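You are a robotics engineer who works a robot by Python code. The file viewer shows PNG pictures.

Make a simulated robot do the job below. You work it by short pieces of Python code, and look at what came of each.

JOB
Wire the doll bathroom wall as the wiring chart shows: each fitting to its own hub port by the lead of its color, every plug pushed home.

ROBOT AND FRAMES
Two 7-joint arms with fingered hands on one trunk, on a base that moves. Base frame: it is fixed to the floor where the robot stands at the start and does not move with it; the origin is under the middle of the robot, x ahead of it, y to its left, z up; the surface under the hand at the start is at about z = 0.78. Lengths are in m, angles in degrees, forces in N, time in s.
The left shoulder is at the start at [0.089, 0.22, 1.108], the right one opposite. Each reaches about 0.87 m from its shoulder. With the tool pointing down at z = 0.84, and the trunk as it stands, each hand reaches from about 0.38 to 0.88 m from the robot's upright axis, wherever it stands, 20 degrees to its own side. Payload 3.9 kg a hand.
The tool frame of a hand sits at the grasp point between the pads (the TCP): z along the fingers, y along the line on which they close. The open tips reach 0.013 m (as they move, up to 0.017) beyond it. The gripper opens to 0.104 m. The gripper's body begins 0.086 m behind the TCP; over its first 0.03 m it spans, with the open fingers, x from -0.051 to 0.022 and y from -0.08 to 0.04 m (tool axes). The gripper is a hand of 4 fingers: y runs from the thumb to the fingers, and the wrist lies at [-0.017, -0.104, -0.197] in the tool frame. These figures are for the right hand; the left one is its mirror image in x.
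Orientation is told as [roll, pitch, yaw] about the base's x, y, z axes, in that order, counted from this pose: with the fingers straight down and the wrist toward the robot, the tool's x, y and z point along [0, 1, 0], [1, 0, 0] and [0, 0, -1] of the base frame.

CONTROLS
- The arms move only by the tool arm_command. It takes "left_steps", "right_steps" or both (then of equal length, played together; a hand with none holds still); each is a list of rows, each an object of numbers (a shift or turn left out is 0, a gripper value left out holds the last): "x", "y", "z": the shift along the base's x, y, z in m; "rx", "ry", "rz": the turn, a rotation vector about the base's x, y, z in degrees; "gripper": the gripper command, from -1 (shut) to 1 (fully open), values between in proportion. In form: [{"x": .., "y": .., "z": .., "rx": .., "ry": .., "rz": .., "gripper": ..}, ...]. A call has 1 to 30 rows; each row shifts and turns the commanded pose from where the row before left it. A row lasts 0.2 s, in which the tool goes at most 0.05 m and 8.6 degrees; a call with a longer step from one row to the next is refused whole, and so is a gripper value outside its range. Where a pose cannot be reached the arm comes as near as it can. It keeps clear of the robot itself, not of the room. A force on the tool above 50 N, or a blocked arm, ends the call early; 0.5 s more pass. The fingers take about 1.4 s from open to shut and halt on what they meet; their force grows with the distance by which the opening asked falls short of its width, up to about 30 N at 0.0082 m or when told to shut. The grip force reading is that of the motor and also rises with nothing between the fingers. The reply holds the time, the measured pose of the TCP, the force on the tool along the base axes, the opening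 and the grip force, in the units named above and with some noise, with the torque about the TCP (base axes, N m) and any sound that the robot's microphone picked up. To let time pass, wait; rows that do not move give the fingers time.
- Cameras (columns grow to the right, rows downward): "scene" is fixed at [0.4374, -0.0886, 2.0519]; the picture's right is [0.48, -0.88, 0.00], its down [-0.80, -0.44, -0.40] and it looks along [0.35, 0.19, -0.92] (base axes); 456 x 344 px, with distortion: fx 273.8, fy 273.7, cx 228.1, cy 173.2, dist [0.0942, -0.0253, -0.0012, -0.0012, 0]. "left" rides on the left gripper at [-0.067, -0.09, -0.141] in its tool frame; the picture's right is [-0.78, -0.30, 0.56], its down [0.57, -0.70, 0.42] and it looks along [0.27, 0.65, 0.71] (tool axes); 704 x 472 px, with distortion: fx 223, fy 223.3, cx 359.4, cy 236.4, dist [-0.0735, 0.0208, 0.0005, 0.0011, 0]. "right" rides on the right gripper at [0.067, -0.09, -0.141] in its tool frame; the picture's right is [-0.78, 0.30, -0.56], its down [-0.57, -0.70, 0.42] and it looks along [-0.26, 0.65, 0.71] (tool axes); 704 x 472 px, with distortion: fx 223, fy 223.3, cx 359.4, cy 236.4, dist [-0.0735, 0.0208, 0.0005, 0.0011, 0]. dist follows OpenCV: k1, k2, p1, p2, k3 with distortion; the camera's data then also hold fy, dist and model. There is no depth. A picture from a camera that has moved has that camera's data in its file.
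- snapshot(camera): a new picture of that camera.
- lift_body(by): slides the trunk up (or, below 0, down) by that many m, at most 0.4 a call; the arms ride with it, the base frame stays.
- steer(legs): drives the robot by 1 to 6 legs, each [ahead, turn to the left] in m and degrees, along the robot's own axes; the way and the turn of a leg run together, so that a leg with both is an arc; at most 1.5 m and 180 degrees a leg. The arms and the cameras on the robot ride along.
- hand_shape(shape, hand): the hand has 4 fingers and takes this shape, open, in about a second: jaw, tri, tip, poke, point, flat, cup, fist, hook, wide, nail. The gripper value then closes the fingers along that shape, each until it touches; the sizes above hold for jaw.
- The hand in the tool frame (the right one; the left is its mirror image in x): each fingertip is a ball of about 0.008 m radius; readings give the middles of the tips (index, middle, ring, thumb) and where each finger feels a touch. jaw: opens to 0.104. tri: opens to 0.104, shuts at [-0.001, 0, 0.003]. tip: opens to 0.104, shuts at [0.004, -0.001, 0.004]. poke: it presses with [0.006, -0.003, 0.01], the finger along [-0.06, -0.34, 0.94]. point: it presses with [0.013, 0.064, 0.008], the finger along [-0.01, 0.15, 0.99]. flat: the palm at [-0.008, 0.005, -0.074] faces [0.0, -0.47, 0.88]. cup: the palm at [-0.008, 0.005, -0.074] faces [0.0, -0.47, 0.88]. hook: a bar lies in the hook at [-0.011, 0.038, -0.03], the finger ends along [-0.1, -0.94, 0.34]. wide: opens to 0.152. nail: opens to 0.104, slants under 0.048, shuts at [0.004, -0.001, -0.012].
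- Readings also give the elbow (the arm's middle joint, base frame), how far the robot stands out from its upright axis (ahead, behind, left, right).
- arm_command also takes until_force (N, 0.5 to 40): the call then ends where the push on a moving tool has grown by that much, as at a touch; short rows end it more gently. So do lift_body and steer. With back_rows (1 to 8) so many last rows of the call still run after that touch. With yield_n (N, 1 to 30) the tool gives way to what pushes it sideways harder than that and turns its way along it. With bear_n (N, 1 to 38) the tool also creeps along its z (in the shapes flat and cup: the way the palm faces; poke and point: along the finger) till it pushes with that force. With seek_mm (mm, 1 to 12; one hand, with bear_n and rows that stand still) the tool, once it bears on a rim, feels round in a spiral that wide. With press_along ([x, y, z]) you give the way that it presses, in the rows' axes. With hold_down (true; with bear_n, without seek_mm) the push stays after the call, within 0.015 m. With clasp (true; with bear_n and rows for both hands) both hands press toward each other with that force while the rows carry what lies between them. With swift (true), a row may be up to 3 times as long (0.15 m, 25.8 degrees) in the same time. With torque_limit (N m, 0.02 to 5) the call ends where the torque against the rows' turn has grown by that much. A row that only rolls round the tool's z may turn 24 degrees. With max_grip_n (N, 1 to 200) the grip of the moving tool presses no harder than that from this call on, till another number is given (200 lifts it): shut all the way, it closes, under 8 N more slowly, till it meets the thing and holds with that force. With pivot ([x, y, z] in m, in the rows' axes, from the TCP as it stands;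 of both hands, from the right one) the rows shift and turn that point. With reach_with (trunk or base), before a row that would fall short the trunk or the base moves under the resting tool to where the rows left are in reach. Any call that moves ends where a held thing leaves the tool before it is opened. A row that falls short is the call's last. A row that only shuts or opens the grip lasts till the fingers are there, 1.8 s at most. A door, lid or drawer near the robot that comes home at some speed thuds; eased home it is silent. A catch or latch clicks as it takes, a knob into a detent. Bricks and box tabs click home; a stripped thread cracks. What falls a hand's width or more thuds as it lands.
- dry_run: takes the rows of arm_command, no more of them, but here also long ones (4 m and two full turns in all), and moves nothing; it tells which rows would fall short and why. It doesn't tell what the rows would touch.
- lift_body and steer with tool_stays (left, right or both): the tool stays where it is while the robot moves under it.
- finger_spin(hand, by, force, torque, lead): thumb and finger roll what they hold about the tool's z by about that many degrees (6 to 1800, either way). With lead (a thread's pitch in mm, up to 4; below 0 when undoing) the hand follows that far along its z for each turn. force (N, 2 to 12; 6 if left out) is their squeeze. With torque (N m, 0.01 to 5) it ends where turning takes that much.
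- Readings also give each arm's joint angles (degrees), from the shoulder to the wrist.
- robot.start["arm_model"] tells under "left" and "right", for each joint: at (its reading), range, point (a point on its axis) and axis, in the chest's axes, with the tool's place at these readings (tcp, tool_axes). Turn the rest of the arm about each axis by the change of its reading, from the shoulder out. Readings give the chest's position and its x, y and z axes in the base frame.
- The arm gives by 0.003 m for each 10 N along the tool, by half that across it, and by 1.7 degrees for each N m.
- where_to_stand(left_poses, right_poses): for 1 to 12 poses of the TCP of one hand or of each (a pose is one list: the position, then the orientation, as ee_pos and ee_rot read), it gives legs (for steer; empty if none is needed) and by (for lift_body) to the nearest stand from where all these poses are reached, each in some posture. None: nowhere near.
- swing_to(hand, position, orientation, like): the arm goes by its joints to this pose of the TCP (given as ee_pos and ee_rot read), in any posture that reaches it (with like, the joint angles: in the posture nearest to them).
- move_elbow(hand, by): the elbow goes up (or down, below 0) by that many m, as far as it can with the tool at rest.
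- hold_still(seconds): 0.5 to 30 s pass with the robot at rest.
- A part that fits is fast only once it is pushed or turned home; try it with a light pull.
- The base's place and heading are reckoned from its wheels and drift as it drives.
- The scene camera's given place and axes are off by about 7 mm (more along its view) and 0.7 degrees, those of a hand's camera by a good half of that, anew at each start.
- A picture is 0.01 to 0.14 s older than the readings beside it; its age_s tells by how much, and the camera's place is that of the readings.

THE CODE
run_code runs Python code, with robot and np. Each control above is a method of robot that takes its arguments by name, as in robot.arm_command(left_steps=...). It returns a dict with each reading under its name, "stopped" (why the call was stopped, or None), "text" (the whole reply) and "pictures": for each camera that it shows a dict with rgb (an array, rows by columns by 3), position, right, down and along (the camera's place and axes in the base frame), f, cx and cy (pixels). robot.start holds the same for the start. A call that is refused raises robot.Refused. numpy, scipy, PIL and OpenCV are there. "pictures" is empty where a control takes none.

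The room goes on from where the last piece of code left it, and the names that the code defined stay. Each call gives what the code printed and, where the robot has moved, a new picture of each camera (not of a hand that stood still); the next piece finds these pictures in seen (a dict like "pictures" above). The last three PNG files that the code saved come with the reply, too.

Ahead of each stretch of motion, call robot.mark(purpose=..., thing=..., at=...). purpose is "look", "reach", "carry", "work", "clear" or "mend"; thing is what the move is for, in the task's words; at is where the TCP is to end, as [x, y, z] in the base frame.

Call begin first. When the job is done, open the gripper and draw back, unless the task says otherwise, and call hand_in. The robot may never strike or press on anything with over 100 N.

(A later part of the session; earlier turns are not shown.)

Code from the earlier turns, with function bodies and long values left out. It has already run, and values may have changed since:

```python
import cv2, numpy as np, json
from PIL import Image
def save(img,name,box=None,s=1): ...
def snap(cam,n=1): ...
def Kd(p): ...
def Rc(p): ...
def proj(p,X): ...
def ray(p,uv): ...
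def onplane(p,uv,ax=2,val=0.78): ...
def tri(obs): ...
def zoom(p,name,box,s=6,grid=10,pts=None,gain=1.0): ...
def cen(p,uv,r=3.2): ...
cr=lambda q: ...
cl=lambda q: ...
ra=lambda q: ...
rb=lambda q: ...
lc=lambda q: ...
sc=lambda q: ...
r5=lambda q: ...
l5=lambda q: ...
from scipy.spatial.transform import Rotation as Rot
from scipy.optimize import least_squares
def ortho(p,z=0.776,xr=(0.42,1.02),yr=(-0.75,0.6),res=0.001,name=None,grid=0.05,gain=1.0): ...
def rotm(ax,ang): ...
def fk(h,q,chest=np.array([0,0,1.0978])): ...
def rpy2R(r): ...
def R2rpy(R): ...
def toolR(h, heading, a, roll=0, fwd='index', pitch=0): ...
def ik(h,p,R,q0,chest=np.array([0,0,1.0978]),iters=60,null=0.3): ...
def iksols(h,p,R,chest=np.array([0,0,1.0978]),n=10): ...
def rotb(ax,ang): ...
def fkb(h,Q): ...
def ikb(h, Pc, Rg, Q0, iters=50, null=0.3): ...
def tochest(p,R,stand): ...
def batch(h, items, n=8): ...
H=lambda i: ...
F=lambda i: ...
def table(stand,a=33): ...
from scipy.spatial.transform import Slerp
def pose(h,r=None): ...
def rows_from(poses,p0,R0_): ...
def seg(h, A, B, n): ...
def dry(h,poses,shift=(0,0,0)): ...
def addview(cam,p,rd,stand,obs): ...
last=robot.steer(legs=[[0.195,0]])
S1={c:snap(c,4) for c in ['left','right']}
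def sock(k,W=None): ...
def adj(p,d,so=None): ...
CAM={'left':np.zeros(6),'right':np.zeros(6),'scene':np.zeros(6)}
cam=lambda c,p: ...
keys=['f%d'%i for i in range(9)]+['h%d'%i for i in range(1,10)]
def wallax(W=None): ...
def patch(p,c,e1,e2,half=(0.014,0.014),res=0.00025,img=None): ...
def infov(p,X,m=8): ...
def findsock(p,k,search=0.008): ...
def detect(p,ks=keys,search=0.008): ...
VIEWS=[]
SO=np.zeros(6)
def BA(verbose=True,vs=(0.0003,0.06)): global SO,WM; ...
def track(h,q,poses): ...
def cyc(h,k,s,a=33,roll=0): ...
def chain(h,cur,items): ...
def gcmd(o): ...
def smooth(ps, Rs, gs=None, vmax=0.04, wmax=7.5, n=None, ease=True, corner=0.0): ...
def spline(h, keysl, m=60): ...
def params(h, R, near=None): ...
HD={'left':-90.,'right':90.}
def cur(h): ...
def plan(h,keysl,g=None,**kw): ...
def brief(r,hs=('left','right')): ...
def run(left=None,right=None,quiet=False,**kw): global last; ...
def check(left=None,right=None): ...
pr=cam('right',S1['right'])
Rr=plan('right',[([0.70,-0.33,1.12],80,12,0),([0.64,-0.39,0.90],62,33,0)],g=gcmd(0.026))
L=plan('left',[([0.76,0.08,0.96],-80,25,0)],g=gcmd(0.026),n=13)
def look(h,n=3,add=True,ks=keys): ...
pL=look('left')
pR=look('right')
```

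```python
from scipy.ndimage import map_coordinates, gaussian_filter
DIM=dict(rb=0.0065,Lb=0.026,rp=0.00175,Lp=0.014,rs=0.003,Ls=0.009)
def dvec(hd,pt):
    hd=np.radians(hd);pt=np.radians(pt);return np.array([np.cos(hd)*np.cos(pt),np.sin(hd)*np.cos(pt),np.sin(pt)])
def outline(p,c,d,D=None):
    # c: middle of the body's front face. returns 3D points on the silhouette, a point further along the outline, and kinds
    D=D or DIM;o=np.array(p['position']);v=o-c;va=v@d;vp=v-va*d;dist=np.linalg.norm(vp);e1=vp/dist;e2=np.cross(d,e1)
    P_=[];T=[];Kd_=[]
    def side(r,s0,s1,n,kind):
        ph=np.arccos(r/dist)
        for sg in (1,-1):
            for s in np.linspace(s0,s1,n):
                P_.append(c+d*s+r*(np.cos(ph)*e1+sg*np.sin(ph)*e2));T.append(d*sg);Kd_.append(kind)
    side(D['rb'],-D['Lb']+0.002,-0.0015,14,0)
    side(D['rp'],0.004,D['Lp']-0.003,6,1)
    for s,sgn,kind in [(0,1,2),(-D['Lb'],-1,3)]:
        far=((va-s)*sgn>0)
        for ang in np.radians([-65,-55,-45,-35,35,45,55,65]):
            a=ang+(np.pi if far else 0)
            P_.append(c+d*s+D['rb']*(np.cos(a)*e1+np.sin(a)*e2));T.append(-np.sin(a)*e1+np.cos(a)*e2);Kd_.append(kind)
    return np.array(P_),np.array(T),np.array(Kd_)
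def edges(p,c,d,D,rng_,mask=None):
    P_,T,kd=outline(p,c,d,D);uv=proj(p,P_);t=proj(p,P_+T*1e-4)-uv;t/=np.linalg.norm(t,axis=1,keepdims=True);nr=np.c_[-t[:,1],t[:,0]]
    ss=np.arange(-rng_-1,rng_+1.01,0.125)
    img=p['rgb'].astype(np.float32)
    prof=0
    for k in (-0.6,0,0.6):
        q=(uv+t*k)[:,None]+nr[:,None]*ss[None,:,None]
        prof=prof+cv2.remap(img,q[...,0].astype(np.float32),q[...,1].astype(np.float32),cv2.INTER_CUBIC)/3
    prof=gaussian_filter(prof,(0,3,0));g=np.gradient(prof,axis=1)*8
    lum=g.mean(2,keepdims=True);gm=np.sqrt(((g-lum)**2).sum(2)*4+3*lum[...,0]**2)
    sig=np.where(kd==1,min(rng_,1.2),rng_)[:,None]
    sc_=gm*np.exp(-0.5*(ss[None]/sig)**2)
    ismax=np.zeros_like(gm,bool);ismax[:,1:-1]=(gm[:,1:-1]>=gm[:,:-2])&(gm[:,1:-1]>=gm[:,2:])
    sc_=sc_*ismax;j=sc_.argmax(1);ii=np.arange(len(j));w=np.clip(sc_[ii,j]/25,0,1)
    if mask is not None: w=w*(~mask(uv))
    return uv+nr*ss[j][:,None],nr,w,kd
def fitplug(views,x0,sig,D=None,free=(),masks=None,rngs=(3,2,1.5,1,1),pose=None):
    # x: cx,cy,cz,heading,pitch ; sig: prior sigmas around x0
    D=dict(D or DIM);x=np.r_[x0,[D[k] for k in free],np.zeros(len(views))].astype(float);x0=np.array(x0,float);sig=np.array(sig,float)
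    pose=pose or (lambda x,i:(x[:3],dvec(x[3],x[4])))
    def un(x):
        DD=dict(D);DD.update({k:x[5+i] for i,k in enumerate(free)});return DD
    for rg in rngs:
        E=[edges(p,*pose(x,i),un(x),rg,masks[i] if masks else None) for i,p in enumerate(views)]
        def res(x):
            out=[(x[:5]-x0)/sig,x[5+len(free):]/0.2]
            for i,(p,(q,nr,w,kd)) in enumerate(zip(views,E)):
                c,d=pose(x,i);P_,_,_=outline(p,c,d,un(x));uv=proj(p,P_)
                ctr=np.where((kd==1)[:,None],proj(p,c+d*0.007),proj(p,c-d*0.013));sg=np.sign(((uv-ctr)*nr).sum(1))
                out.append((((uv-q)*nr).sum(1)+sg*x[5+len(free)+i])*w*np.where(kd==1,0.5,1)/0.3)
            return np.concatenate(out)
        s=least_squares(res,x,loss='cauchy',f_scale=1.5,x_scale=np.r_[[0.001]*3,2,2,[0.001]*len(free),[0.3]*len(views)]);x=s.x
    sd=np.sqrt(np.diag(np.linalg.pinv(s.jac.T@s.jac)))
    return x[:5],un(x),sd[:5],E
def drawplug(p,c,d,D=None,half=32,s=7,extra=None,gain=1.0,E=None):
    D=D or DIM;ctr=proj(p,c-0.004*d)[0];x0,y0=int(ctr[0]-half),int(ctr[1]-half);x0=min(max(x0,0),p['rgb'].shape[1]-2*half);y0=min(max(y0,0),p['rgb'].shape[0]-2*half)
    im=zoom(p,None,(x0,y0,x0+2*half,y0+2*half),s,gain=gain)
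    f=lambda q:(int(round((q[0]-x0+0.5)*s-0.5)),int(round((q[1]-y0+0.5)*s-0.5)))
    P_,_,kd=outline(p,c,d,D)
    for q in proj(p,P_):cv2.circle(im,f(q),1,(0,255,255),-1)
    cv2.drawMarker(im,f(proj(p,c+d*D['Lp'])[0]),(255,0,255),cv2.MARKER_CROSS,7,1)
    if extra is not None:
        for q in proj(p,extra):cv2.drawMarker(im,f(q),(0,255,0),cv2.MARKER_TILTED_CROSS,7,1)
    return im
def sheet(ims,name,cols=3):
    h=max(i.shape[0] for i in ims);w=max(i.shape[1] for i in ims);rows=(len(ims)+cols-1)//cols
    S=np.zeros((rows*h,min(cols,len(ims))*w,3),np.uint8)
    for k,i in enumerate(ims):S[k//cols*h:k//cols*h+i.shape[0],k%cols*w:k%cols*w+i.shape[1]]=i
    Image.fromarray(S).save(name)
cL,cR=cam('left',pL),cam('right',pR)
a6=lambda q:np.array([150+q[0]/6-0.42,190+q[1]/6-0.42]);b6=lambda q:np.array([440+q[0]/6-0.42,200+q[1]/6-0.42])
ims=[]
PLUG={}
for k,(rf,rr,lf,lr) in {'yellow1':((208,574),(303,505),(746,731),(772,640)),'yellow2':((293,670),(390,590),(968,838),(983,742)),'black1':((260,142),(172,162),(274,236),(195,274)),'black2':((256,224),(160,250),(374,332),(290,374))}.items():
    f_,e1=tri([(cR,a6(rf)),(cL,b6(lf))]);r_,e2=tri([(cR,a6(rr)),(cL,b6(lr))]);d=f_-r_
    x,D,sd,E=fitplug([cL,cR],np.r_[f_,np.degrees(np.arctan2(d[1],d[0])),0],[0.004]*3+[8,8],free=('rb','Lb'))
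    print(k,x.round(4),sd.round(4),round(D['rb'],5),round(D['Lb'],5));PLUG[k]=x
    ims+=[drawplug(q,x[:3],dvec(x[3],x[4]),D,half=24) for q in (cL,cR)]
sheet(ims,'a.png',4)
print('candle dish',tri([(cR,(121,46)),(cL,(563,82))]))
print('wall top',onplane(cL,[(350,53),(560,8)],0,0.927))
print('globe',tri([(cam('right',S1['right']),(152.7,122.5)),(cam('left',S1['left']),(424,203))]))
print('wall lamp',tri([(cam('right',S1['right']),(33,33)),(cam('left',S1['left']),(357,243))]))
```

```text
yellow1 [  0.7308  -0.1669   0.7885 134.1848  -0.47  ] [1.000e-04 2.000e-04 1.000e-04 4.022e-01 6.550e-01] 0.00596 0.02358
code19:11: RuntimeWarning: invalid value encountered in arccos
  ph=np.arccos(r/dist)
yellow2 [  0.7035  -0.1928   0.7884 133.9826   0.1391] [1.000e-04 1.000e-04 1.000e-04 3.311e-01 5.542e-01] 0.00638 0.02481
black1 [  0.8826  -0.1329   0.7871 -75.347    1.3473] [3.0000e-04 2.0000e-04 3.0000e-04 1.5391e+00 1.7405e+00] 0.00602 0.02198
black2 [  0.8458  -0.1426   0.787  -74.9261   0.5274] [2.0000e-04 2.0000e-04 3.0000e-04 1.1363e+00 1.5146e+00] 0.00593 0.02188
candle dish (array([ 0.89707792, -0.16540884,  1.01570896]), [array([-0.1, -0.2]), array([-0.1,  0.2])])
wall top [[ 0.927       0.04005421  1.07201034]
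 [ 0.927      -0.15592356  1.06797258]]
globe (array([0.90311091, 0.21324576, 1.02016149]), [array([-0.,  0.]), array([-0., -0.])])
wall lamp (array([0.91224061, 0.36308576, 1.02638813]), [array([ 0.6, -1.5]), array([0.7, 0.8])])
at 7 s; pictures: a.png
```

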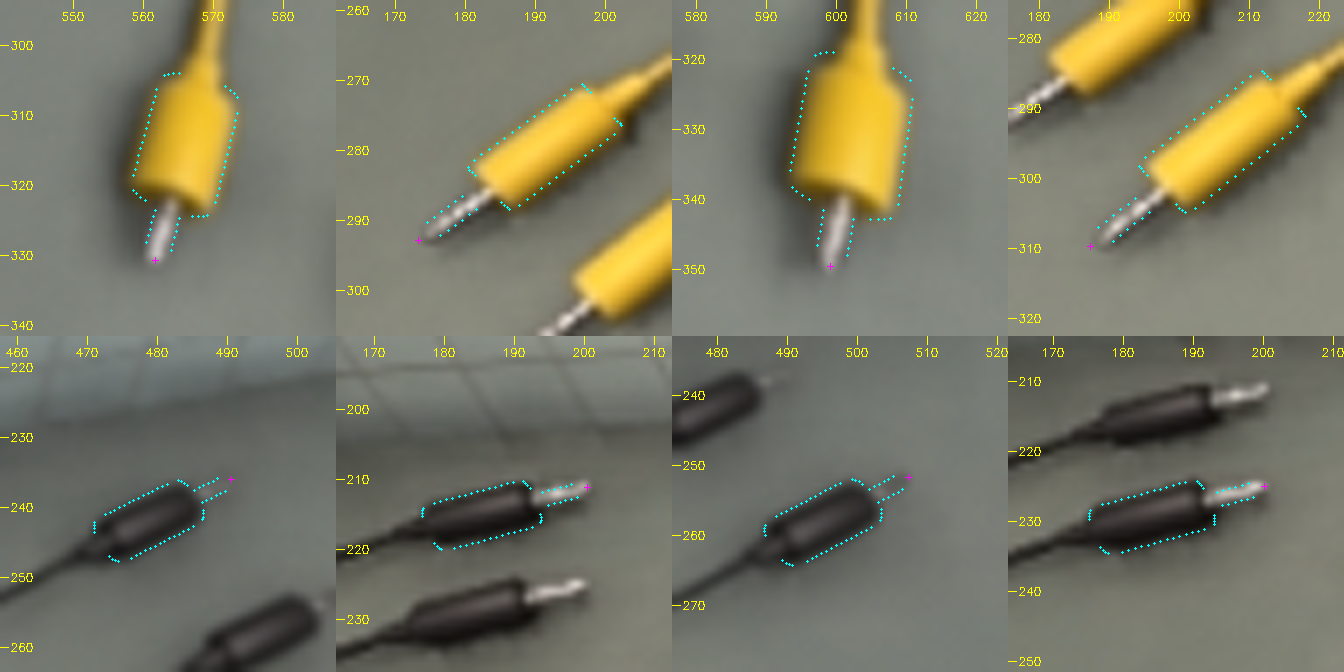

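```python
DIM.update(rb=0.006,Lb=0.0225,Lp=0.0135)
ZT=0.781
SG={'left':1,'right':-1}
PT={'left':np.array([-0.0038,-0.0003,0.0038]),'right':np.array([0.0042,-0.0005,0.0038])}
def grasp(h,x,a=32,yc=10,back=0.0135,dz=0.0,roll=5,near=None,side=0.0):
    hd=x[3]+SG[h]*yc
    if near is not None: hd+=360*np.round((near-hd)/360)
    R=toolR(h,hd,a,-SG[h]*roll);d=dvec(x[3],0)
    q=np.array(x[:3])-d*back+side*np.cross([0,0,1],d);q[2]=ZT+0.0085+dz
    return (q-R@PT[h],hd,a,-SG[h]*roll)
def inhand(h,x,p,R):
    return R.T@(np.array(x[:3])-p),R.T@dvec(x[3],x[4])
def insertpose(h,G,k,gap,roll,off=(0,0)):
    # G: front face and axis in the tool frame; gap: front face to socket face; roll: lean toward the index side
    n,t,u=wallax();ct,dt=G
    yt=np.array([0,1.,0]);yt=yt-dt*(yt@dt);yt/=np.linalg.norm(yt)
    yw=rotm(n,np.radians(-SG[h]*roll))@(SG[h]*t)
    R=np.array([n,yw,np.cross(n,yw)]).T@np.array([dt,yt,np.cross(dt,yt)])
    return sock(k)-n*gap+t*off[0]+u*off[1]-R@ct,R
def key(h,p,R,near=0): return (np.array(p),)+params(h,R,near)
def K2(h,k): return np.array(k[0]),toolR(h,*k[1:4])
for yc in [0,8,14]:
    g=grasp('left',PLUG['black2'],yc=yc);G=inhand('left',PLUG['black2'],*K2('left',g))
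    for k,roll in [('h5',12),('h7',12),('f7',12),('f7',35),('f7',60)]:
        p,R=insertpose('left',G,k,0,roll);p1,_=insertpose('left',G,k,0.05,roll)
        up=(g[0]+[0,0,0.05],)+g[1:]
        ps=[K2('left',up),K2('left',g),K2('left',up),(p1,R),(p,R)]
        print(yc,k,roll,'cam',(p+R@[-0.067,-0.09,-0.141]).round(3),check(left=ps)[:170])
```

```text
0 h5 12 cam [0.868 0.085 0.987] every row is in reach
0 h7 12 cam [0.865 0.009 0.987] every row is in reach
0 f7 12 cam [ 0.884 -0.144  1.105] every row is in reach
0 f7 35 cam [ 0.886 -0.071  1.112] every row is in reach
0 f7 60 cam [0.889 0.004 1.088] every row is in reach
8 h5 12 cam [0.878 0.082 0.987] every row is in reach
8 h7 12 cam [0.876 0.006 0.987] every row is in reach
8 f7 12 cam [ 0.895 -0.147  1.105] every row is in reach
8 f7 35 cam [ 0.897 -0.074  1.113] every row is in reach
8 f7 60 cam [0.9   0.002 1.09 ] every row is in reach
14 h5 12 cam [0.887 0.081 0.987] every row is in reach
14 h7 12 cam [0.884 0.005 0.987] every row is in reach
14 f7 12 cam [ 0.903 -0.148  1.105] left hand would fall short: row 5 (row 5: the arm is stretched; short by 0.019 m and 0.0 degrees; no clear posture reaches the last pose from here; it does with the base 
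14 f7 35 cam [ 0.905 -0.075  1.114] every row is in reach
14 f7 60 cam [9.08e-01 1.00e-03 1.09e+00] every row is in reach
at 7 s; pictures: scene
```

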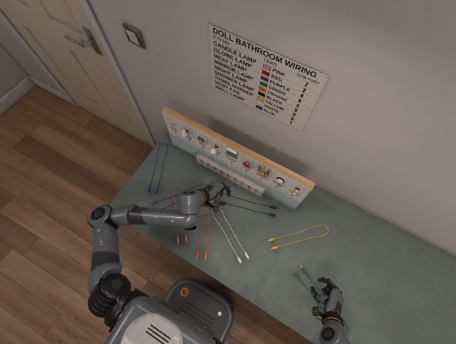

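```python
g=grasp('left',PLUG['black2'],a=32,yc=8)
pre=(g[0]+[0,0,0.02],)+g[1:]
L=plan('left',[(g[0]+[-0.03,0.03,0.07],)+g[1:],pre])
print(len(L),check(L))
r=run(L)
pL=look('left');pR=look('right',add=False)
BA()
cL,cR=cam('left',pL),cam('right',pR)
def tips(h,r=None):
    r=r or last;p,R=pose(h,r);return p+np.array(r[h+'_fingertips'])@R.T
print(tips('left').round(4))
zoom(cR,'a.png',(60,90,260,260),6,pts=proj(cR,tips('left')),gain=1.5)
zoom(cL,'b.png',(280,190,460,350),6,pts=proj(cL,tips('left')),gain=1.5)
```

```text
8 every row is in reach
t 9.1 stopped None
["left joints allow a turn about the tool's z of: [140.0, -80.0]"]
left {'ee_pos': [0.8399, -0.1238, 0.8114], 'ee_rot': [-32.1, 5.2, 22.9], 'ft_force': [-0.1, 0.3, -0.4], 'wrist_torque': [0.02, -0.01, -0.01], 'opening': 0.0273, 'grip_force': 0.1, 'fingertips': [[-0.008, 0.0205, 0.0045], [0.011, -0.0033, -0.0463], [0.0295, -0.0072, -0.0538], [-0.0002, -0.021, 0.0027]], 'joint angles': [53.8, 17.4, -62.6, 84.4, 18.5, -67.8, 111.4], 'elbow': [0.5227, 0.2455, 0.9452]}
chest [0.1949, -0.0005, 1.0978] [0.1965, -0.0004, 0.0]
left ['h2', 'h3', 'h4', 'h5', 'h6', 'h7']
wall [ 9.2940e-01  1.3780e-01 -2.0135e+00  7.5900e-02  9.3040e-01  2.4000e-02
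  3.8000e-02  8.1240e-01 -1.0000e-04] +- [1.600e-03 1.000e-03 1.228e-01 1.000e-04 1.300e-03 3.000e-04 1.000e-04
 1.300e-03 2.000e-04]
left [5.4 0.3 0.8] [ 0.1   0.15 -0.12] +- [1.  1.2 1.7] [0.15 0.06 0.09]
right [-1.7  1.4  0.1] [-0.17 -0.26  0.06] +- [1.2 1.1 1.7] [0.12 0.12 0.11]
so [0.6 0.9 0.4] [-0.02 -0.06 -0.06]
rms px [0.05, 0.04, 0.05, 0.04, 0.06, 0.07, 0.74]
dv [(0.1, 0.03), (0.0, 0.05), (0.1, 0.05), (0.0, 0.03), (0.2, 0.05), (0.0, 0.02), (0.1, 0.05)]
[[ 0.8623 -0.1243  0.81  ]
 [ 0.8265 -0.0927  0.8449]
 [ 0.8149 -0.0762  0.8418]
 [ 0.8211 -0.1335  0.8111]]
at 9 s; pictures: scene, left, a.png, b.png
```

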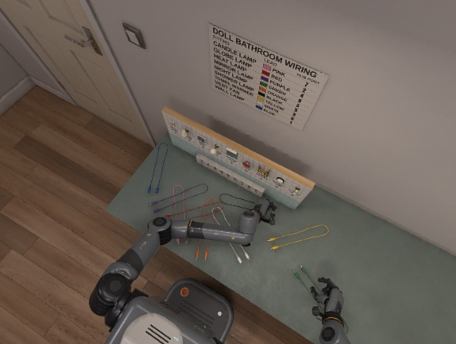

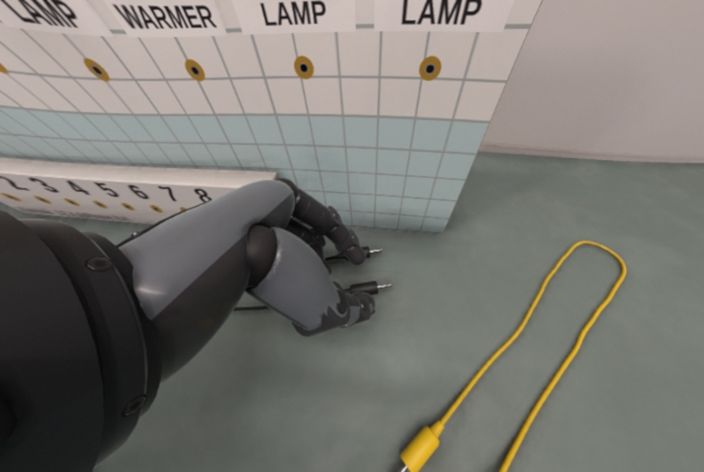

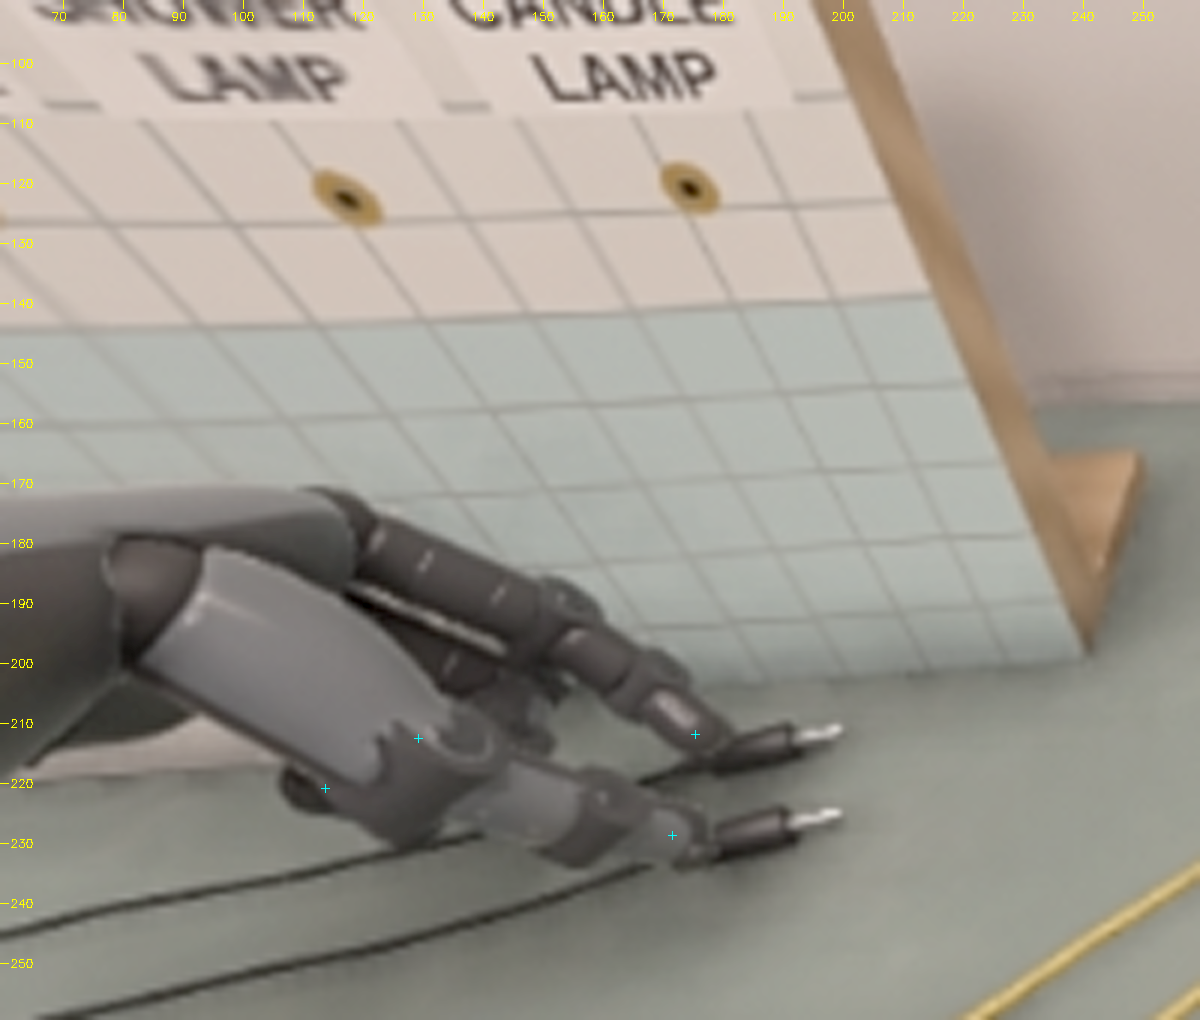

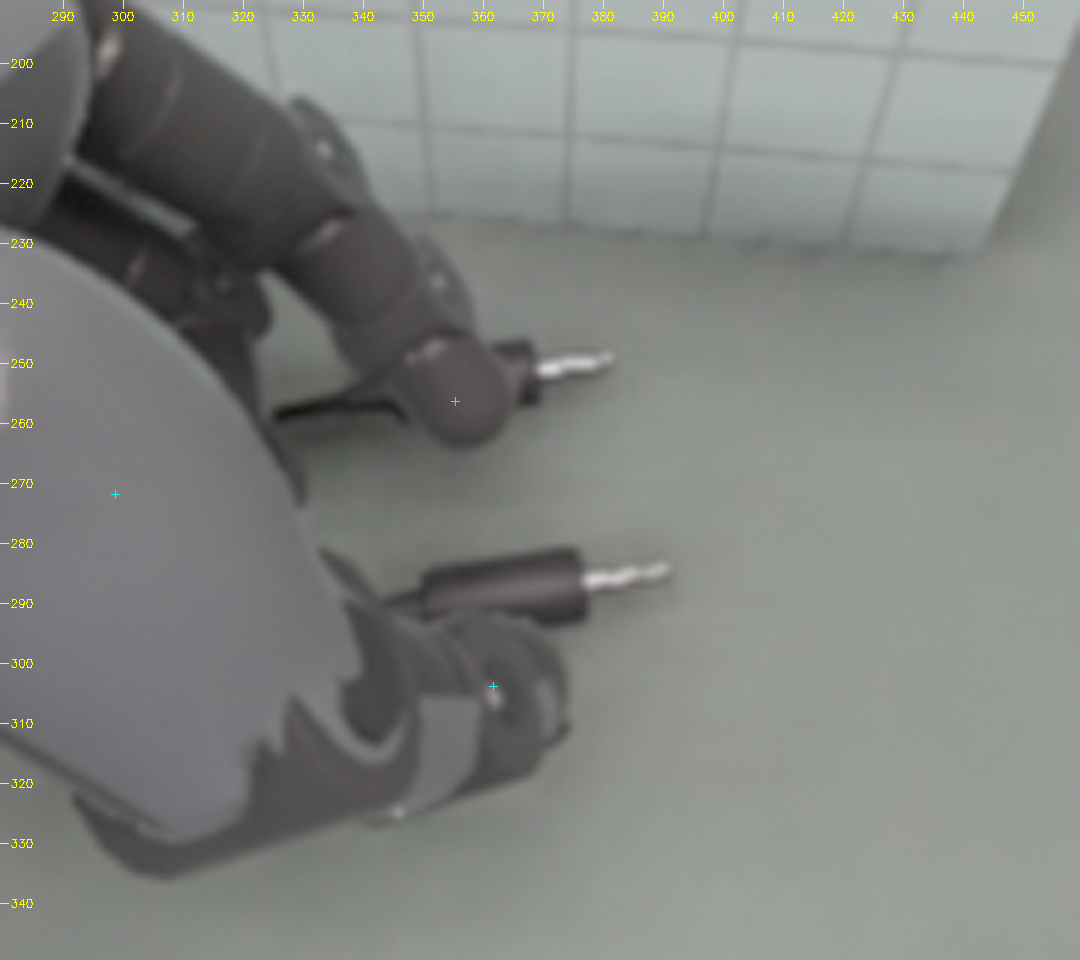

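```python
p_,R_=pose('left')
for nm,a,b in [('index PIP',(153.5,191),(333,216)),('index DIP',(167.5,202),(352,238)),('mid PIP',(149,203),(317,238)),('index MCP',(115,177),(283,190))]:
    X,e=tri([(cR,a),(cL,b)]);print(nm,X.round(4),(R_.T@(X-p_)).round(4),e)
x,D,sd,E=fitplug([cL,cR],PLUG['black2'],[0.003]*3+[3,2],free=('Lb',),masks=[lambda uv:(uv[:,1]>290.5)&(uv[:,0]<372),lambda uv:uv[:,0]<180]);print(x.round(4),sd.round(4),D)
ims=[drawplug(q,x[:3],dvec(x[3],x[4]),D,half=28,gain=1.4) for q in (cL,cR)]
n_,t_,u_=wallax()
for q,k in [(cL,'f7'),(cL,'h6'),(cR,'f8'),(cR,'h7')]:
    im,A,B=patch(q,sock(k),-t_,-u_,(0.02,0.02),0.0001);im=np.clip(im,0,255).astype(np.uint8);cv2.circle(im,(200,200),50,(0,255,255),1);ims.append(im)
sheet(ims,'a.png',3)
```

```text
index PIP [ 0.8737 -0.1072  0.8465] [-0.0186  0.0343 -0.0337] [array([ 0.2, -0.4]), array([-0.5,  0.8])]
index DIP [ 0.8664 -0.1214  0.8291] [-0.0174  0.0237 -0.0126] [array([ 0.4, -0.6]), array([-0.8,  1.1])]
mid PIP [ 0.8646 -0.0942  0.8306] [ 0.0031  0.0324 -0.0282] [array([-0.1,  0.1]), array([ 0.1, -0.2])]
index MCP [ 0.863  -0.0816  0.881 ] [-0.0133  0.0313 -0.0775] [array([ 0.2, -0.3]), array([-0.5,  0.6])]
[  0.846   -0.1438   0.7879 -74.8492  -1.0082] [2.0000e-04 2.0000e-04 3.0000e-04 9.2030e-01 1.4252e+00] {'rb': 0.006, 'Lb': np.float64(0.023513658779561967), 'rp': 0.00175, 'Lp': 0.0135, 'rs': 0.003, 'Ls': 0.009}
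at 9 s; pictures: a.png
```

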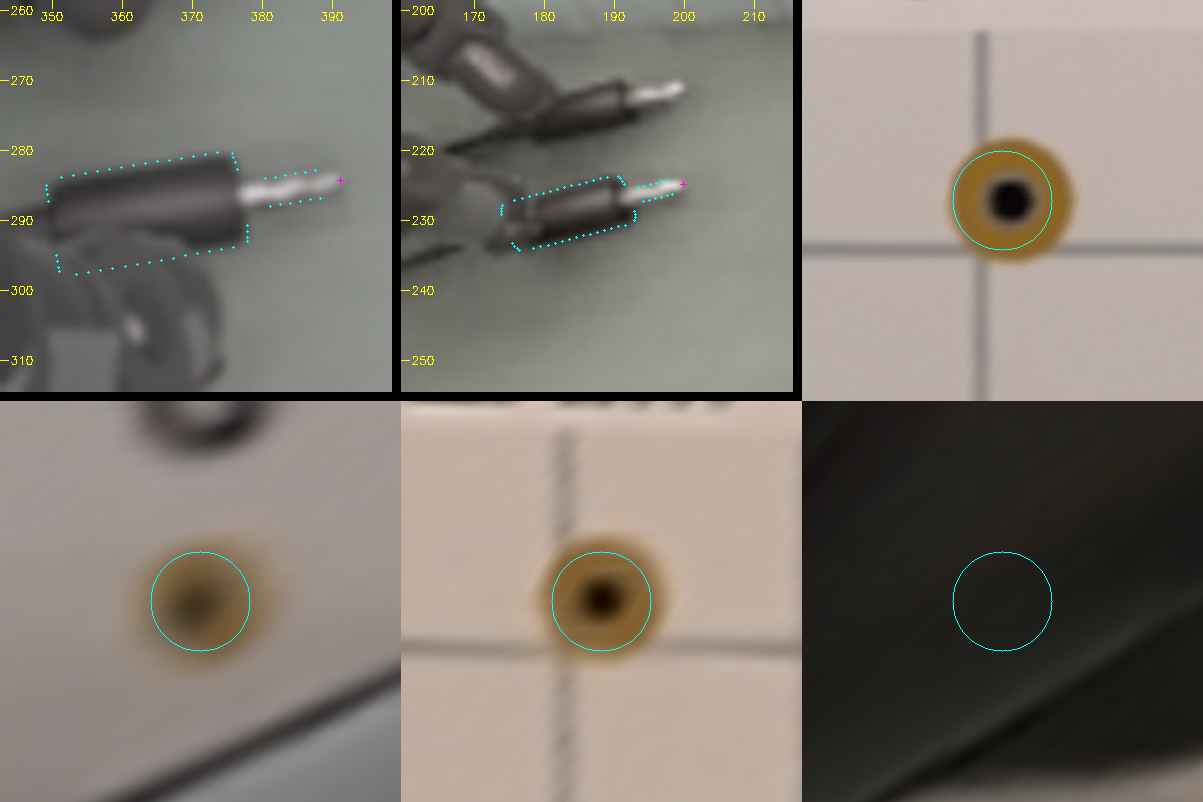

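```python
def findsock(p,k,search=0.006):
    n,t,u=wallax();c=sock(k)
    if not infov(p,c,12): return None
    im,A,B=patch(p,c,-t,-u,(0.02,0.02),0.0005)
    ch=(im[...,0]-im[...,2]);lum=im.mean(2)
    a=b=0.
    for it in range(8):
        d=np.hypot(A-a,B-b);ring=(d>0.009)&(d<0.011);bg=np.median(ch[ring]);lb=np.median(lum[ring])
        w=np.clip((ch-bg)/max(lb,30)-0.05,0,None)*np.clip((0.0098-d)/0.001,0,1)
        if w.sum()<20: return None
        a,b=(w*A).sum()/w.sum(),(w*B).sum()/w.sum()
        if np.hypot(a,b)>search: return None
    d=np.hypot(A-a,B-b);ang=((np.arctan2(B-b,A-a)+np.pi)/(2*np.pi)*8).astype(int)%8
    sect=np.array([w[(ang==i)&(d<0.0065)].mean() for i in range(8)])
    if lb<60 or np.percentile(lum[ring],8)<0.6*lb or sect.min()<0.6*sect.max(): return None
    return proj(p,c-t*a-u*b)[0]
for v in VIEWS:
    v['obs']=detect(adj(v['p'],CAM[v['cam']],SO if v['stand']==0 else None));print(v['cam'],list(v['obs']))
BA()
cL,cR=cam('left',pL),cam('right',pR)
x,D,sd,E=fitplug([cL,cR],PLUG['black2'],[0.003]*3+[3,1],free=('Lb',),masks=[lambda uv:(uv[:,1]>290.5)&(uv[:,0]<372),lambda uv:uv[:,0]<180]);print(x.round(4),sd.round(4),D)
PLUG['black2']=x;DIM['Lb']=0.023
ZT=round(x[2]-0.006,4)
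g=grasp('left',x,a=37,yc=8,dz=-0.001)
L=plan('left',[g],vmax=0.005,wmax=2,ease=False)
r=run(L,until_force=3)
print(tips('left').round(4))
```

```text
left ['f5', 'f6', 'f7', 'f8', 'h9']
right ['f0', 'f1', 'f2', 'f3', 'f4', 'f5', 'f6', 'f7', 'h1', 'h3', 'h7', 'h8']
left ['f3', 'f4', 'f5', 'f6', 'f7', 'f8']
right ['f0', 'f2', 'f3', 'f4', 'f5', 'f6', 'f7']
left ['f0', 'f5', 'f6', 'f7', 'f8', 'h7', 'h8', 'h9']
right ['f7', 'f8', 'h7', 'h8']
left ['f5', 'f6', 'f7', 'f8']
wall [ 9.3040e-01  1.3750e-01 -2.0642e+00  7.6000e-02  9.3060e-01  2.4200e-02
  3.7900e-02  8.1270e-01 -2.0000e-04] +- [1.50e-03 1.10e-03 1.17e-01 1.00e-04 1.30e-03 5.00e-04 1.00e-04 1.40e-03
 3.00e-04]
left [ 5.  -0.3  1.1] [ 0.13  0.19 -0.1 ] +- [1.1 1.3 1.7] [0.14 0.06 0.08]
right [-1.   0.9  0.2] [-0.2  -0.26  0.09] +- [1.3 1.2 1.8] [0.15 0.14 0.11]
so [0.7 1.2 0.4] [ 0.03 -0.05 -0.04]
rms px [0.13, 0.11, 0.09, 0.12, 0.06, 0.05, 0.07]
dv [(0.1, 0.01), (0.0, 0.03), (0.1, 0.04), (0.0, 0.01), (0.2, 0.06), (0.0, 0.02), (0.1, 0.03)]
[  0.8471  -0.1436   0.7873 -75.6262   0.1719] [2.000e-04 1.000e-04 3.000e-04 7.148e-01 9.052e-01] {'rb': 0.006, 'Lb': np.float64(0.023834324655581243), 'rp': 0.00175, 'Lp': 0.0135, 'rs': 0.003, 'Ls': 0.009}
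t 10.9 stopped stopped in row 5 (left hand): the force on the tool changed by as much as was asked; the commanded pose now lies on the row's line, as far along as the tool got
["left joints allow a turn about the tool's z of: [130.0, -90.0]", "stopped in row 5 (left hand): the force on the tool changed by as much as was asked; the commanded pose now lies on the row's line, as far along as the tool got"]
left {'ee_pos': [0.8424, -0.1249, 0.791], 'ee_rot': [-36.8, 4.8, 22.5], 'ft_force': [0.3, 0.0, 0.9], 'wrist_torque': [0.0, 0.02, 0.01], 'opening': 0.0276, 'grip_force': 0.0, 'fingertips': [[-0.008, 0.0205, 0.0045], [0.011, -0.0033, -0.0463], [0.0295, -0.0072, -0.0538], [-0.0002, -0.021, 0.0027]], 'touch': [None, None, None, [0.0063, -0.0227, 0.0128]], 'joint angles': [49.9, 17.5, -63.1, 83.3, 13.3, -61.1, 114.6], 'elbow': [0.5107, 0.2459, 0.931]}
chest [0.1948, -0.0011, 1.0978] [0.1965, -0.0004, 0.0]
[[ 0.8648 -0.1255  0.7905]
 [ 0.8277 -0.0914  0.8217]
 [ 0.8164 -0.0752  0.8169]
 [ 0.8236 -0.1346  0.7907]]
at 11 s; pictures: scene, left
```

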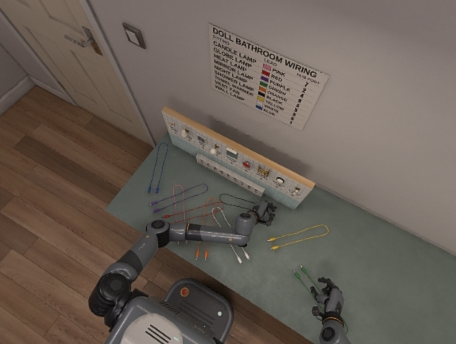

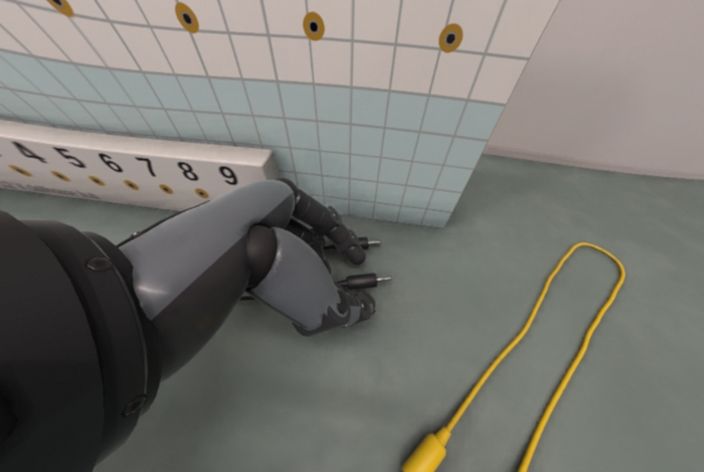

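```python
def findsock(p,k,search=0.006):
    n,t,u=wallax();c=sock(k)
    if not infov(p,c,12): return None
    im,A,B=patch(p,c,-t,-u,(0.02,0.02),0.0005)
    ch=(im[...,0]-im[...,2]);lum=im.mean(2);bl=im[...,2]
    a=b=0.
    for it in range(8):
        d=np.hypot(A-a,B-b);ring=(d>0.0085)&(d<0.0105);bg=np.median(bl[ring]);lb=np.median(lum[ring])
        w=np.clip((bg-bl)/max(bg,30)-0.15,0,None)*np.clip((0.0085-d)/0.001,0,1)
        if w.sum()<20: return None
        a,b=(w*A).sum()/w.sum(),(w*B).sum()/w.sum()
        if np.hypot(a,b)>search: return None
    d=np.hypot(A-a,B-b);ang=((np.arctan2(B-b,A-a)+np.pi)/(2*np.pi)*8).astype(int)%8
    c2=(ch-np.median(ch[ring]))/lb
    sect=np.array([c2[(ang==i)&(d<0.006)&(d>0.003)].mean() for i in range(8)])
    if lb<60 or np.percentile(lum[ring],5)<0.6*lb or sect.min()<0.45*sect.max() or sect.mean()<0.06: return None
    return proj(p,c-t*a-u*b)[0]
pL0=look('left');rd0=dict(last)
for v in VIEWS:
    v['obs']=detect(adj(v['p'],CAM[v['cam']],SO if v['stand']==0 else None));print(v['cam'],list(v['obs']))
BA()
def hold(h,g,n=1,**kw):
    global last
    last=robot.arm_command(**{h+'_steps':[dict(gripper=g)]*n},**kw);brief(last,[h]);return last
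r=hold('left',-1,2)
print(tips('left').round(4))
pL=look('left',add=False);pR=look('right',add=False)
cL,cR=cam('left',pL),cam('right',pR)
sheet([zoom(cam('left',pL0),None,(325,235,405,325),6,gain=1.5),zoom(cL,None,(325,235,405,325),6,pts=proj(cL,tips('left')),gain=1.5),zoom(cR,None,(135,190,215,260),6,pts=proj(cR,tips('left')),gain=1.5)],'a.png')
```

```text
left ['f7', 'f8', 'h4', 'h5', 'h6', 'h7', 'h8']
left ['f1', 'f2', 'f3', 'f4', 'f5', 'f6', 'f7', 'f8', 'h1', 'h2', 'h3', 'h4', 'h5', 'h6', 'h7', 'h8', 'h9']
right ['f0', 'f1', 'f2', 'f3', 'f4', 'f5', 'f6', 'f7', 'f8', 'h1', 'h2', 'h3', 'h4', 'h5', 'h6', 'h7', 'h8', 'h9']
left ['f0', 'f1', 'f2', 'f3', 'f4', 'f5', 'f6', 'f7', 'f8', 'h1', 'h2', 'h3', 'h4', 'h5', 'h6', 'h7', 'h8', 'h9']
right ['f0', 'f1', 'f2', 'f3', 'f4', 'f5', 'f6', 'f7', 'f8', 'h1', 'h2', 'h3', 'h4', 'h5', 'h6', 'h7', 'h9']
left ['f0', 'f5', 'f6', 'f7', 'f8', 'h7', 'h8', 'h9']
right ['f6', 'f7', 'f8', 'h6', 'h7', 'h8', 'h9']
left ['f5', 'f6', 'f7', 'f8', 'h2', 'h3', 'h5', 'h6']
left ['f7', 'f8', 'h4', 'h5', 'h6', 'h7', 'h8']
wall [ 9.3070e-01  1.3770e-01 -2.0367e+00  7.6100e-02  9.3020e-01  2.4000e-02
  3.8000e-02  8.1210e-01 -1.0000e-04] +- [0.0015 0.0009 0.0937 0.0001 0.0012 0.0002 0.0001 0.0013 0.0001]
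left [5.1 0.4 1.2] [ 0.21  0.14 -0.13] +- [0.9 1.  1.7] [0.12 0.05 0.07]
right [-1.   1.   0.2] [-0.16 -0.22  0.09] +- [1.  1.1 1.7] [0.1  0.1  0.09]
so [0.3 1.1 0.3] [-0.01 -0.06 -0.04]
rms px [0.05, 0.05, 0.07, 0.05, 0.09, 0.07, 0.06, 0.08]
dv [(0.1, 0.02), (0.1, 0.05), (0.2, 0.05), (0.0, 0.03), (0.4, 0.08), (0.0, 0.01), (0.6, 0.08), (0.9, 0.1)]
t 12.7 stopped None
["left joints allow a turn about the tool's z of: [130.0, -90.0]"]
left {'ee_pos': [0.8431, -0.1255, 0.7925], 'ee_rot': [-36.4, 4.9, 22.5], 'ft_force': [-0.5, 0.3, 2.5], 'mean force': [-0.25, -0.26, 2.19], 'wrist_torque': [-0.04, 0.01, 0.0], 'opening': 0.0002, 'grip_force': 4.8, 'fingertips': [[-0.0067, 0.0089, 0.0048], [0.011, -0.0034, -0.0498], [0.0293, -0.0071, -0.0562], [0.0, -0.01, 0.0034]], 'touch': [[-0.0037, 0.0059, 0.0077], None, None, [0.0002, -0.0036, 0.0054]], 'joint angles': [50.3, 17.4, -63.0, 83.3, 13.8, -61.6, 114.2], 'elbow': [0.5126, 0.2476, 0.93]}
chest [0.1945, -0.001, 1.0978] [0.1965, -0.0004, 0.0]
[[ 0.8545 -0.1297  0.7919]
 [ 0.8279 -0.0902  0.8262]
 [ 0.817  -0.0747  0.8209]
 [ 0.8345 -0.1313  0.7906]]
at 13 s; pictures: scene, left, a.png
```

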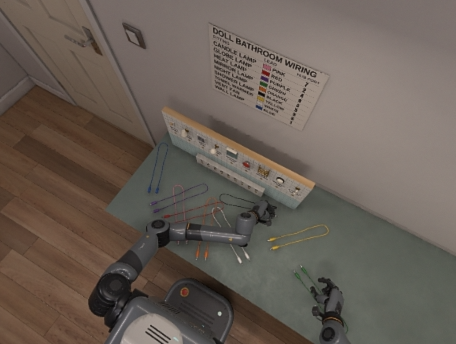

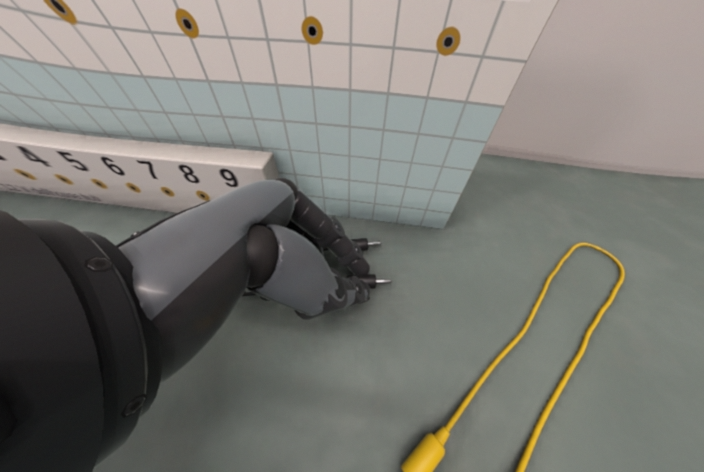

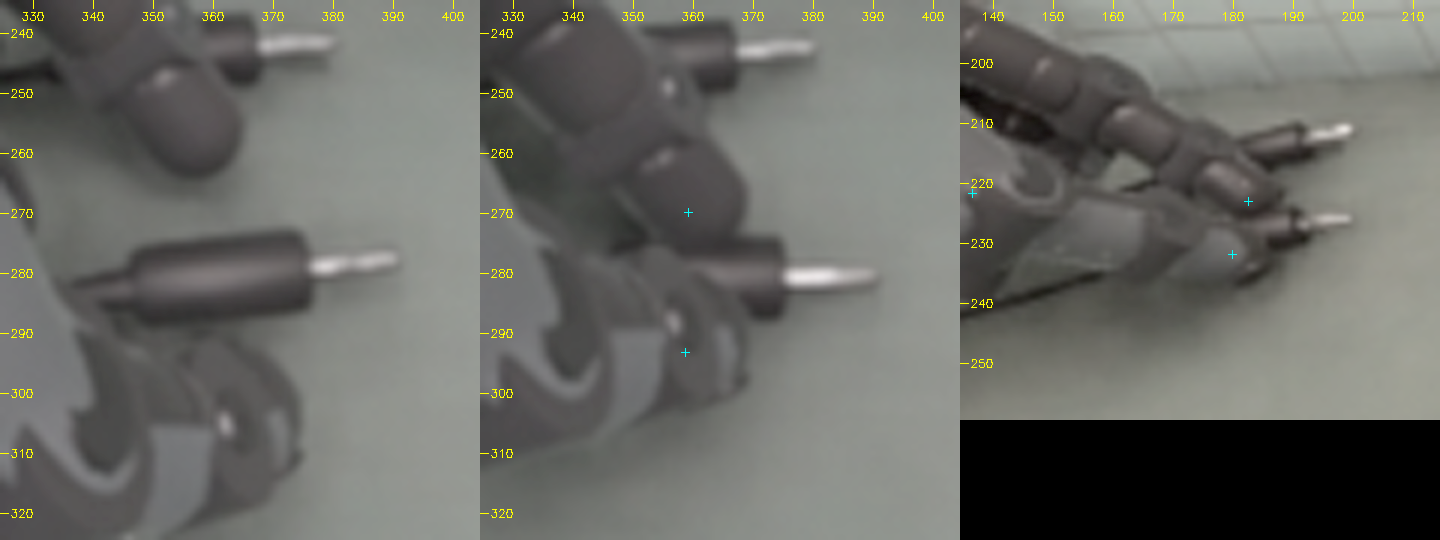

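```python
x,D,sd,E=fitplug([cL,cR],PLUG['black2'],[0.003]*3+[8,4],masks=[lambda uv:(uv[:,0]<368),lambda uv:uv[:,0]<187]);print(x.round(4),sd.round(4))
c0=cam('left',pL0)
x0,D0,sd,E=fitplug([c0],PLUG['black2'],[0.003]*2+[0.0003,8,0.5],free=('rb','Lb'));print(x0.round(4),sd.round(4),D0)
d=dvec(x[3],0);lat=np.cross([0,0,1],d)
p_,R_=pose('left')
for nm,q in [('index',tips('left')[0]),('thumb',tips('left')[3]),('ti',p_+R_@last['left_touch'][0]),('tt',p_+R_@last['left_touch'][3])]:
    v=q-x[:3];print(nm,np.round([v@d,v@lat,v[2]],4),q[2].round(4))
p0_,R0_=pose('left',rd0);print('table touch',p0_+R0_@rd0['left_touch'][3])
sheet([drawplug(q,x[:3],dvec(x[3],x[4]),D,half=28,gain=1.6,s=9) for q in (cL,cR)]+[drawplug(c0,x0[:3],dvec(x0[3],x0[4]),D0,half=28,gain=1.6,s=9)],'a.png')
print(last['text'])
```

```text
[  0.8494  -0.1431   0.7854 -78.4667  -4.7266] [3.0000e-04 2.0000e-04 4.0000e-04 1.6683e+00 2.2382e+00]
[  0.849   -0.144    0.7873 -75.5469   0.1289] [2.000e-04 2.000e-04 3.000e-04 5.115e-01 5.007e-01] {'rb': np.float64(0.006569314074097817), 'Lb': np.float64(0.024677174861713915), 'rp': 0.00175, 'Lp': 0.0135, 'rs': 0.003, 'Ls': 0.009}
index [-0.0121  0.0077  0.0064] 0.7919
thumb [-0.0146 -0.0123  0.0052] 0.7906
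ti [-0.0121  0.0042  0.0026] 0.788
tt [-0.0148 -0.0059  0.003 ] 0.7884
table touch [ 0.82142112 -0.13642874  0.77892546]
t: 12.7
left_ee_pos: [0.8431, -0.1255, 0.7925]
left_ee_rot: [-36.4, 4.9, 22.5]
left_ft_force: [-0.5, 0.3, 2.5]
left_mean force: [-0.25, -0.26, 2.19]
left_wrist_torque: [-0.04, 0.01, 0.0]
left_opening: 0.0002
left_grip_force: 4.8
left_shape: tip
left_fingertips: [[-0.0067, 0.0089, 0.0048], [0.011, -0.0034, -0.0498], [0.0293, -0.0071, -0.0562], [0.0, -0.01, 0.0034]]
left_touch: [[-0.0037, 0.0059, 0.0077], -, -, [0.0002, -0.0036, 0.0054]]
left_joint angles: [50.3, 17.4, -63.0, 83.3, 13.8, -61.6, 114.2]
left_elbow: [0.5126, 0.2476, 0.93]
right_ee_pos: [0.6381, -0.389, 0.902]
right_ee_rot: [32.9, -0.2, -27.8]
right_ft_force: [0.2, -0.4, -0.4]
right_mean force: [0.05, 0.1, 0.01]
right_wrist_torque: [0.0, -0.03, -0.02]
right_opening: 0.0275
right_grip_force: 0.0
right_shape: tip
right_fingertips: [[0.0093, 0.0199, 0.0036], [-0.0104, -0.0026, -0.0459], [-0.0293, -0.0076, -0.0536], [0.0005, -0.0214, 0.0036]]
right_joint angles: [74.0, 133.6, -108.3, 124.5, -53.5, 11.4, -167.8]
right_elbow: [0.1826, -0.4698, 1.212]
left joints allow a turn about the tool's z of: [130.0, -90.0]
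trunk travel left (down, up): [-0.55, 0.39]
robot x, y, heading: [0.1965, -0.0004, 0.0]
stands out: [0.681, 0.235, 0.317, 0.555]
chest position: [0.1945, -0.001, 1.0978]
chest axes: [[1.0, -0.0001, 0.0004], [0.0001, 1.0, 0.0], [-0.0004, 0.0, 1.0]]
at 13 s; pictures: a.png
```

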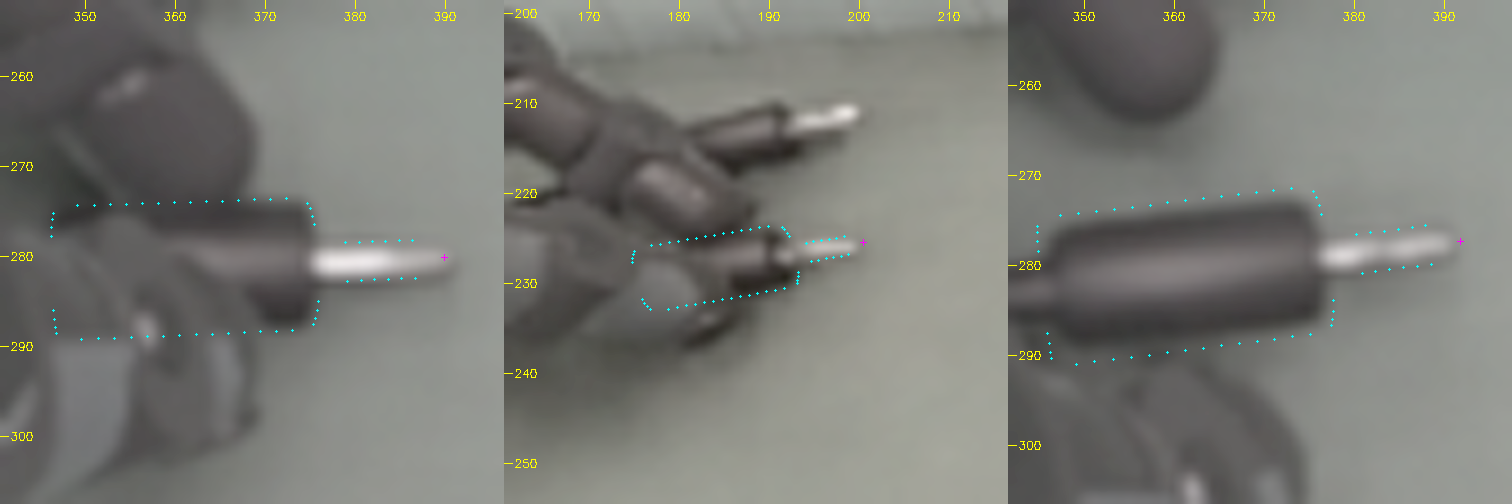

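```python
robot.mark(purpose='carry',thing='black lead plug',at=[0.887,0.139,0.818])
k=cur('left')
L=plan('left',[(k[0]+[0,0,0.008],)+k[1:]],vmax=0.004,ease=False)
L+= [L[-1]]*2
r=run(L)
pL=look('left',add=False);pR=look('right',add=False)
cL,cR=cam('left',pL),cam('right',pR)
sheet([zoom(cL,None,(325,235,405,325),8,pts=proj(cL,tips('left')),gain=1.8),zoom(cR,None,(135,180,215,260),8,pts=proj(cR,tips('left')),gain=1.8)],'a.png')
```

```text
t 14.1 stopped stopped in row 5 (left hand): the held thing left the tool; the commanded pose is now the measured one
["left joints allow a turn about the tool's z of: [130.0, -90.0]", 'stopped in row 5 (left hand): the held thing left the tool; the commanded pose is now the measured one']
left {'ee_pos': [0.8429, -0.1243, 0.7997], 'ee_rot': [-36.4, 4.9, 22.5], 'ft_force': [-0.7, 0.4, 0.1], 'mean force': [-0.56, -0.52, 0.17], 'wrist_torque': [0.04, -0.02, -0.02], 'opening': 0.0002, 'grip_force': 4.6, 'fingertips': [[-0.0063, 0.003, 0.0024], [0.011, -0.0029, -0.0511], [0.0303, -0.006, -0.0588], [0.0017, -0.0047, 0.0013]], 'joint angles': [50.6, 17.5, -62.5, 83.8, 14.3, -62.4, 113.7], 'elbow': [0.5101, 0.2472, 0.9369]}
chest [0.195, -0.0012, 1.0978] [0.1965, -0.0004, 0.0]
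at 14 s; pictures: scene, left, a.png
```

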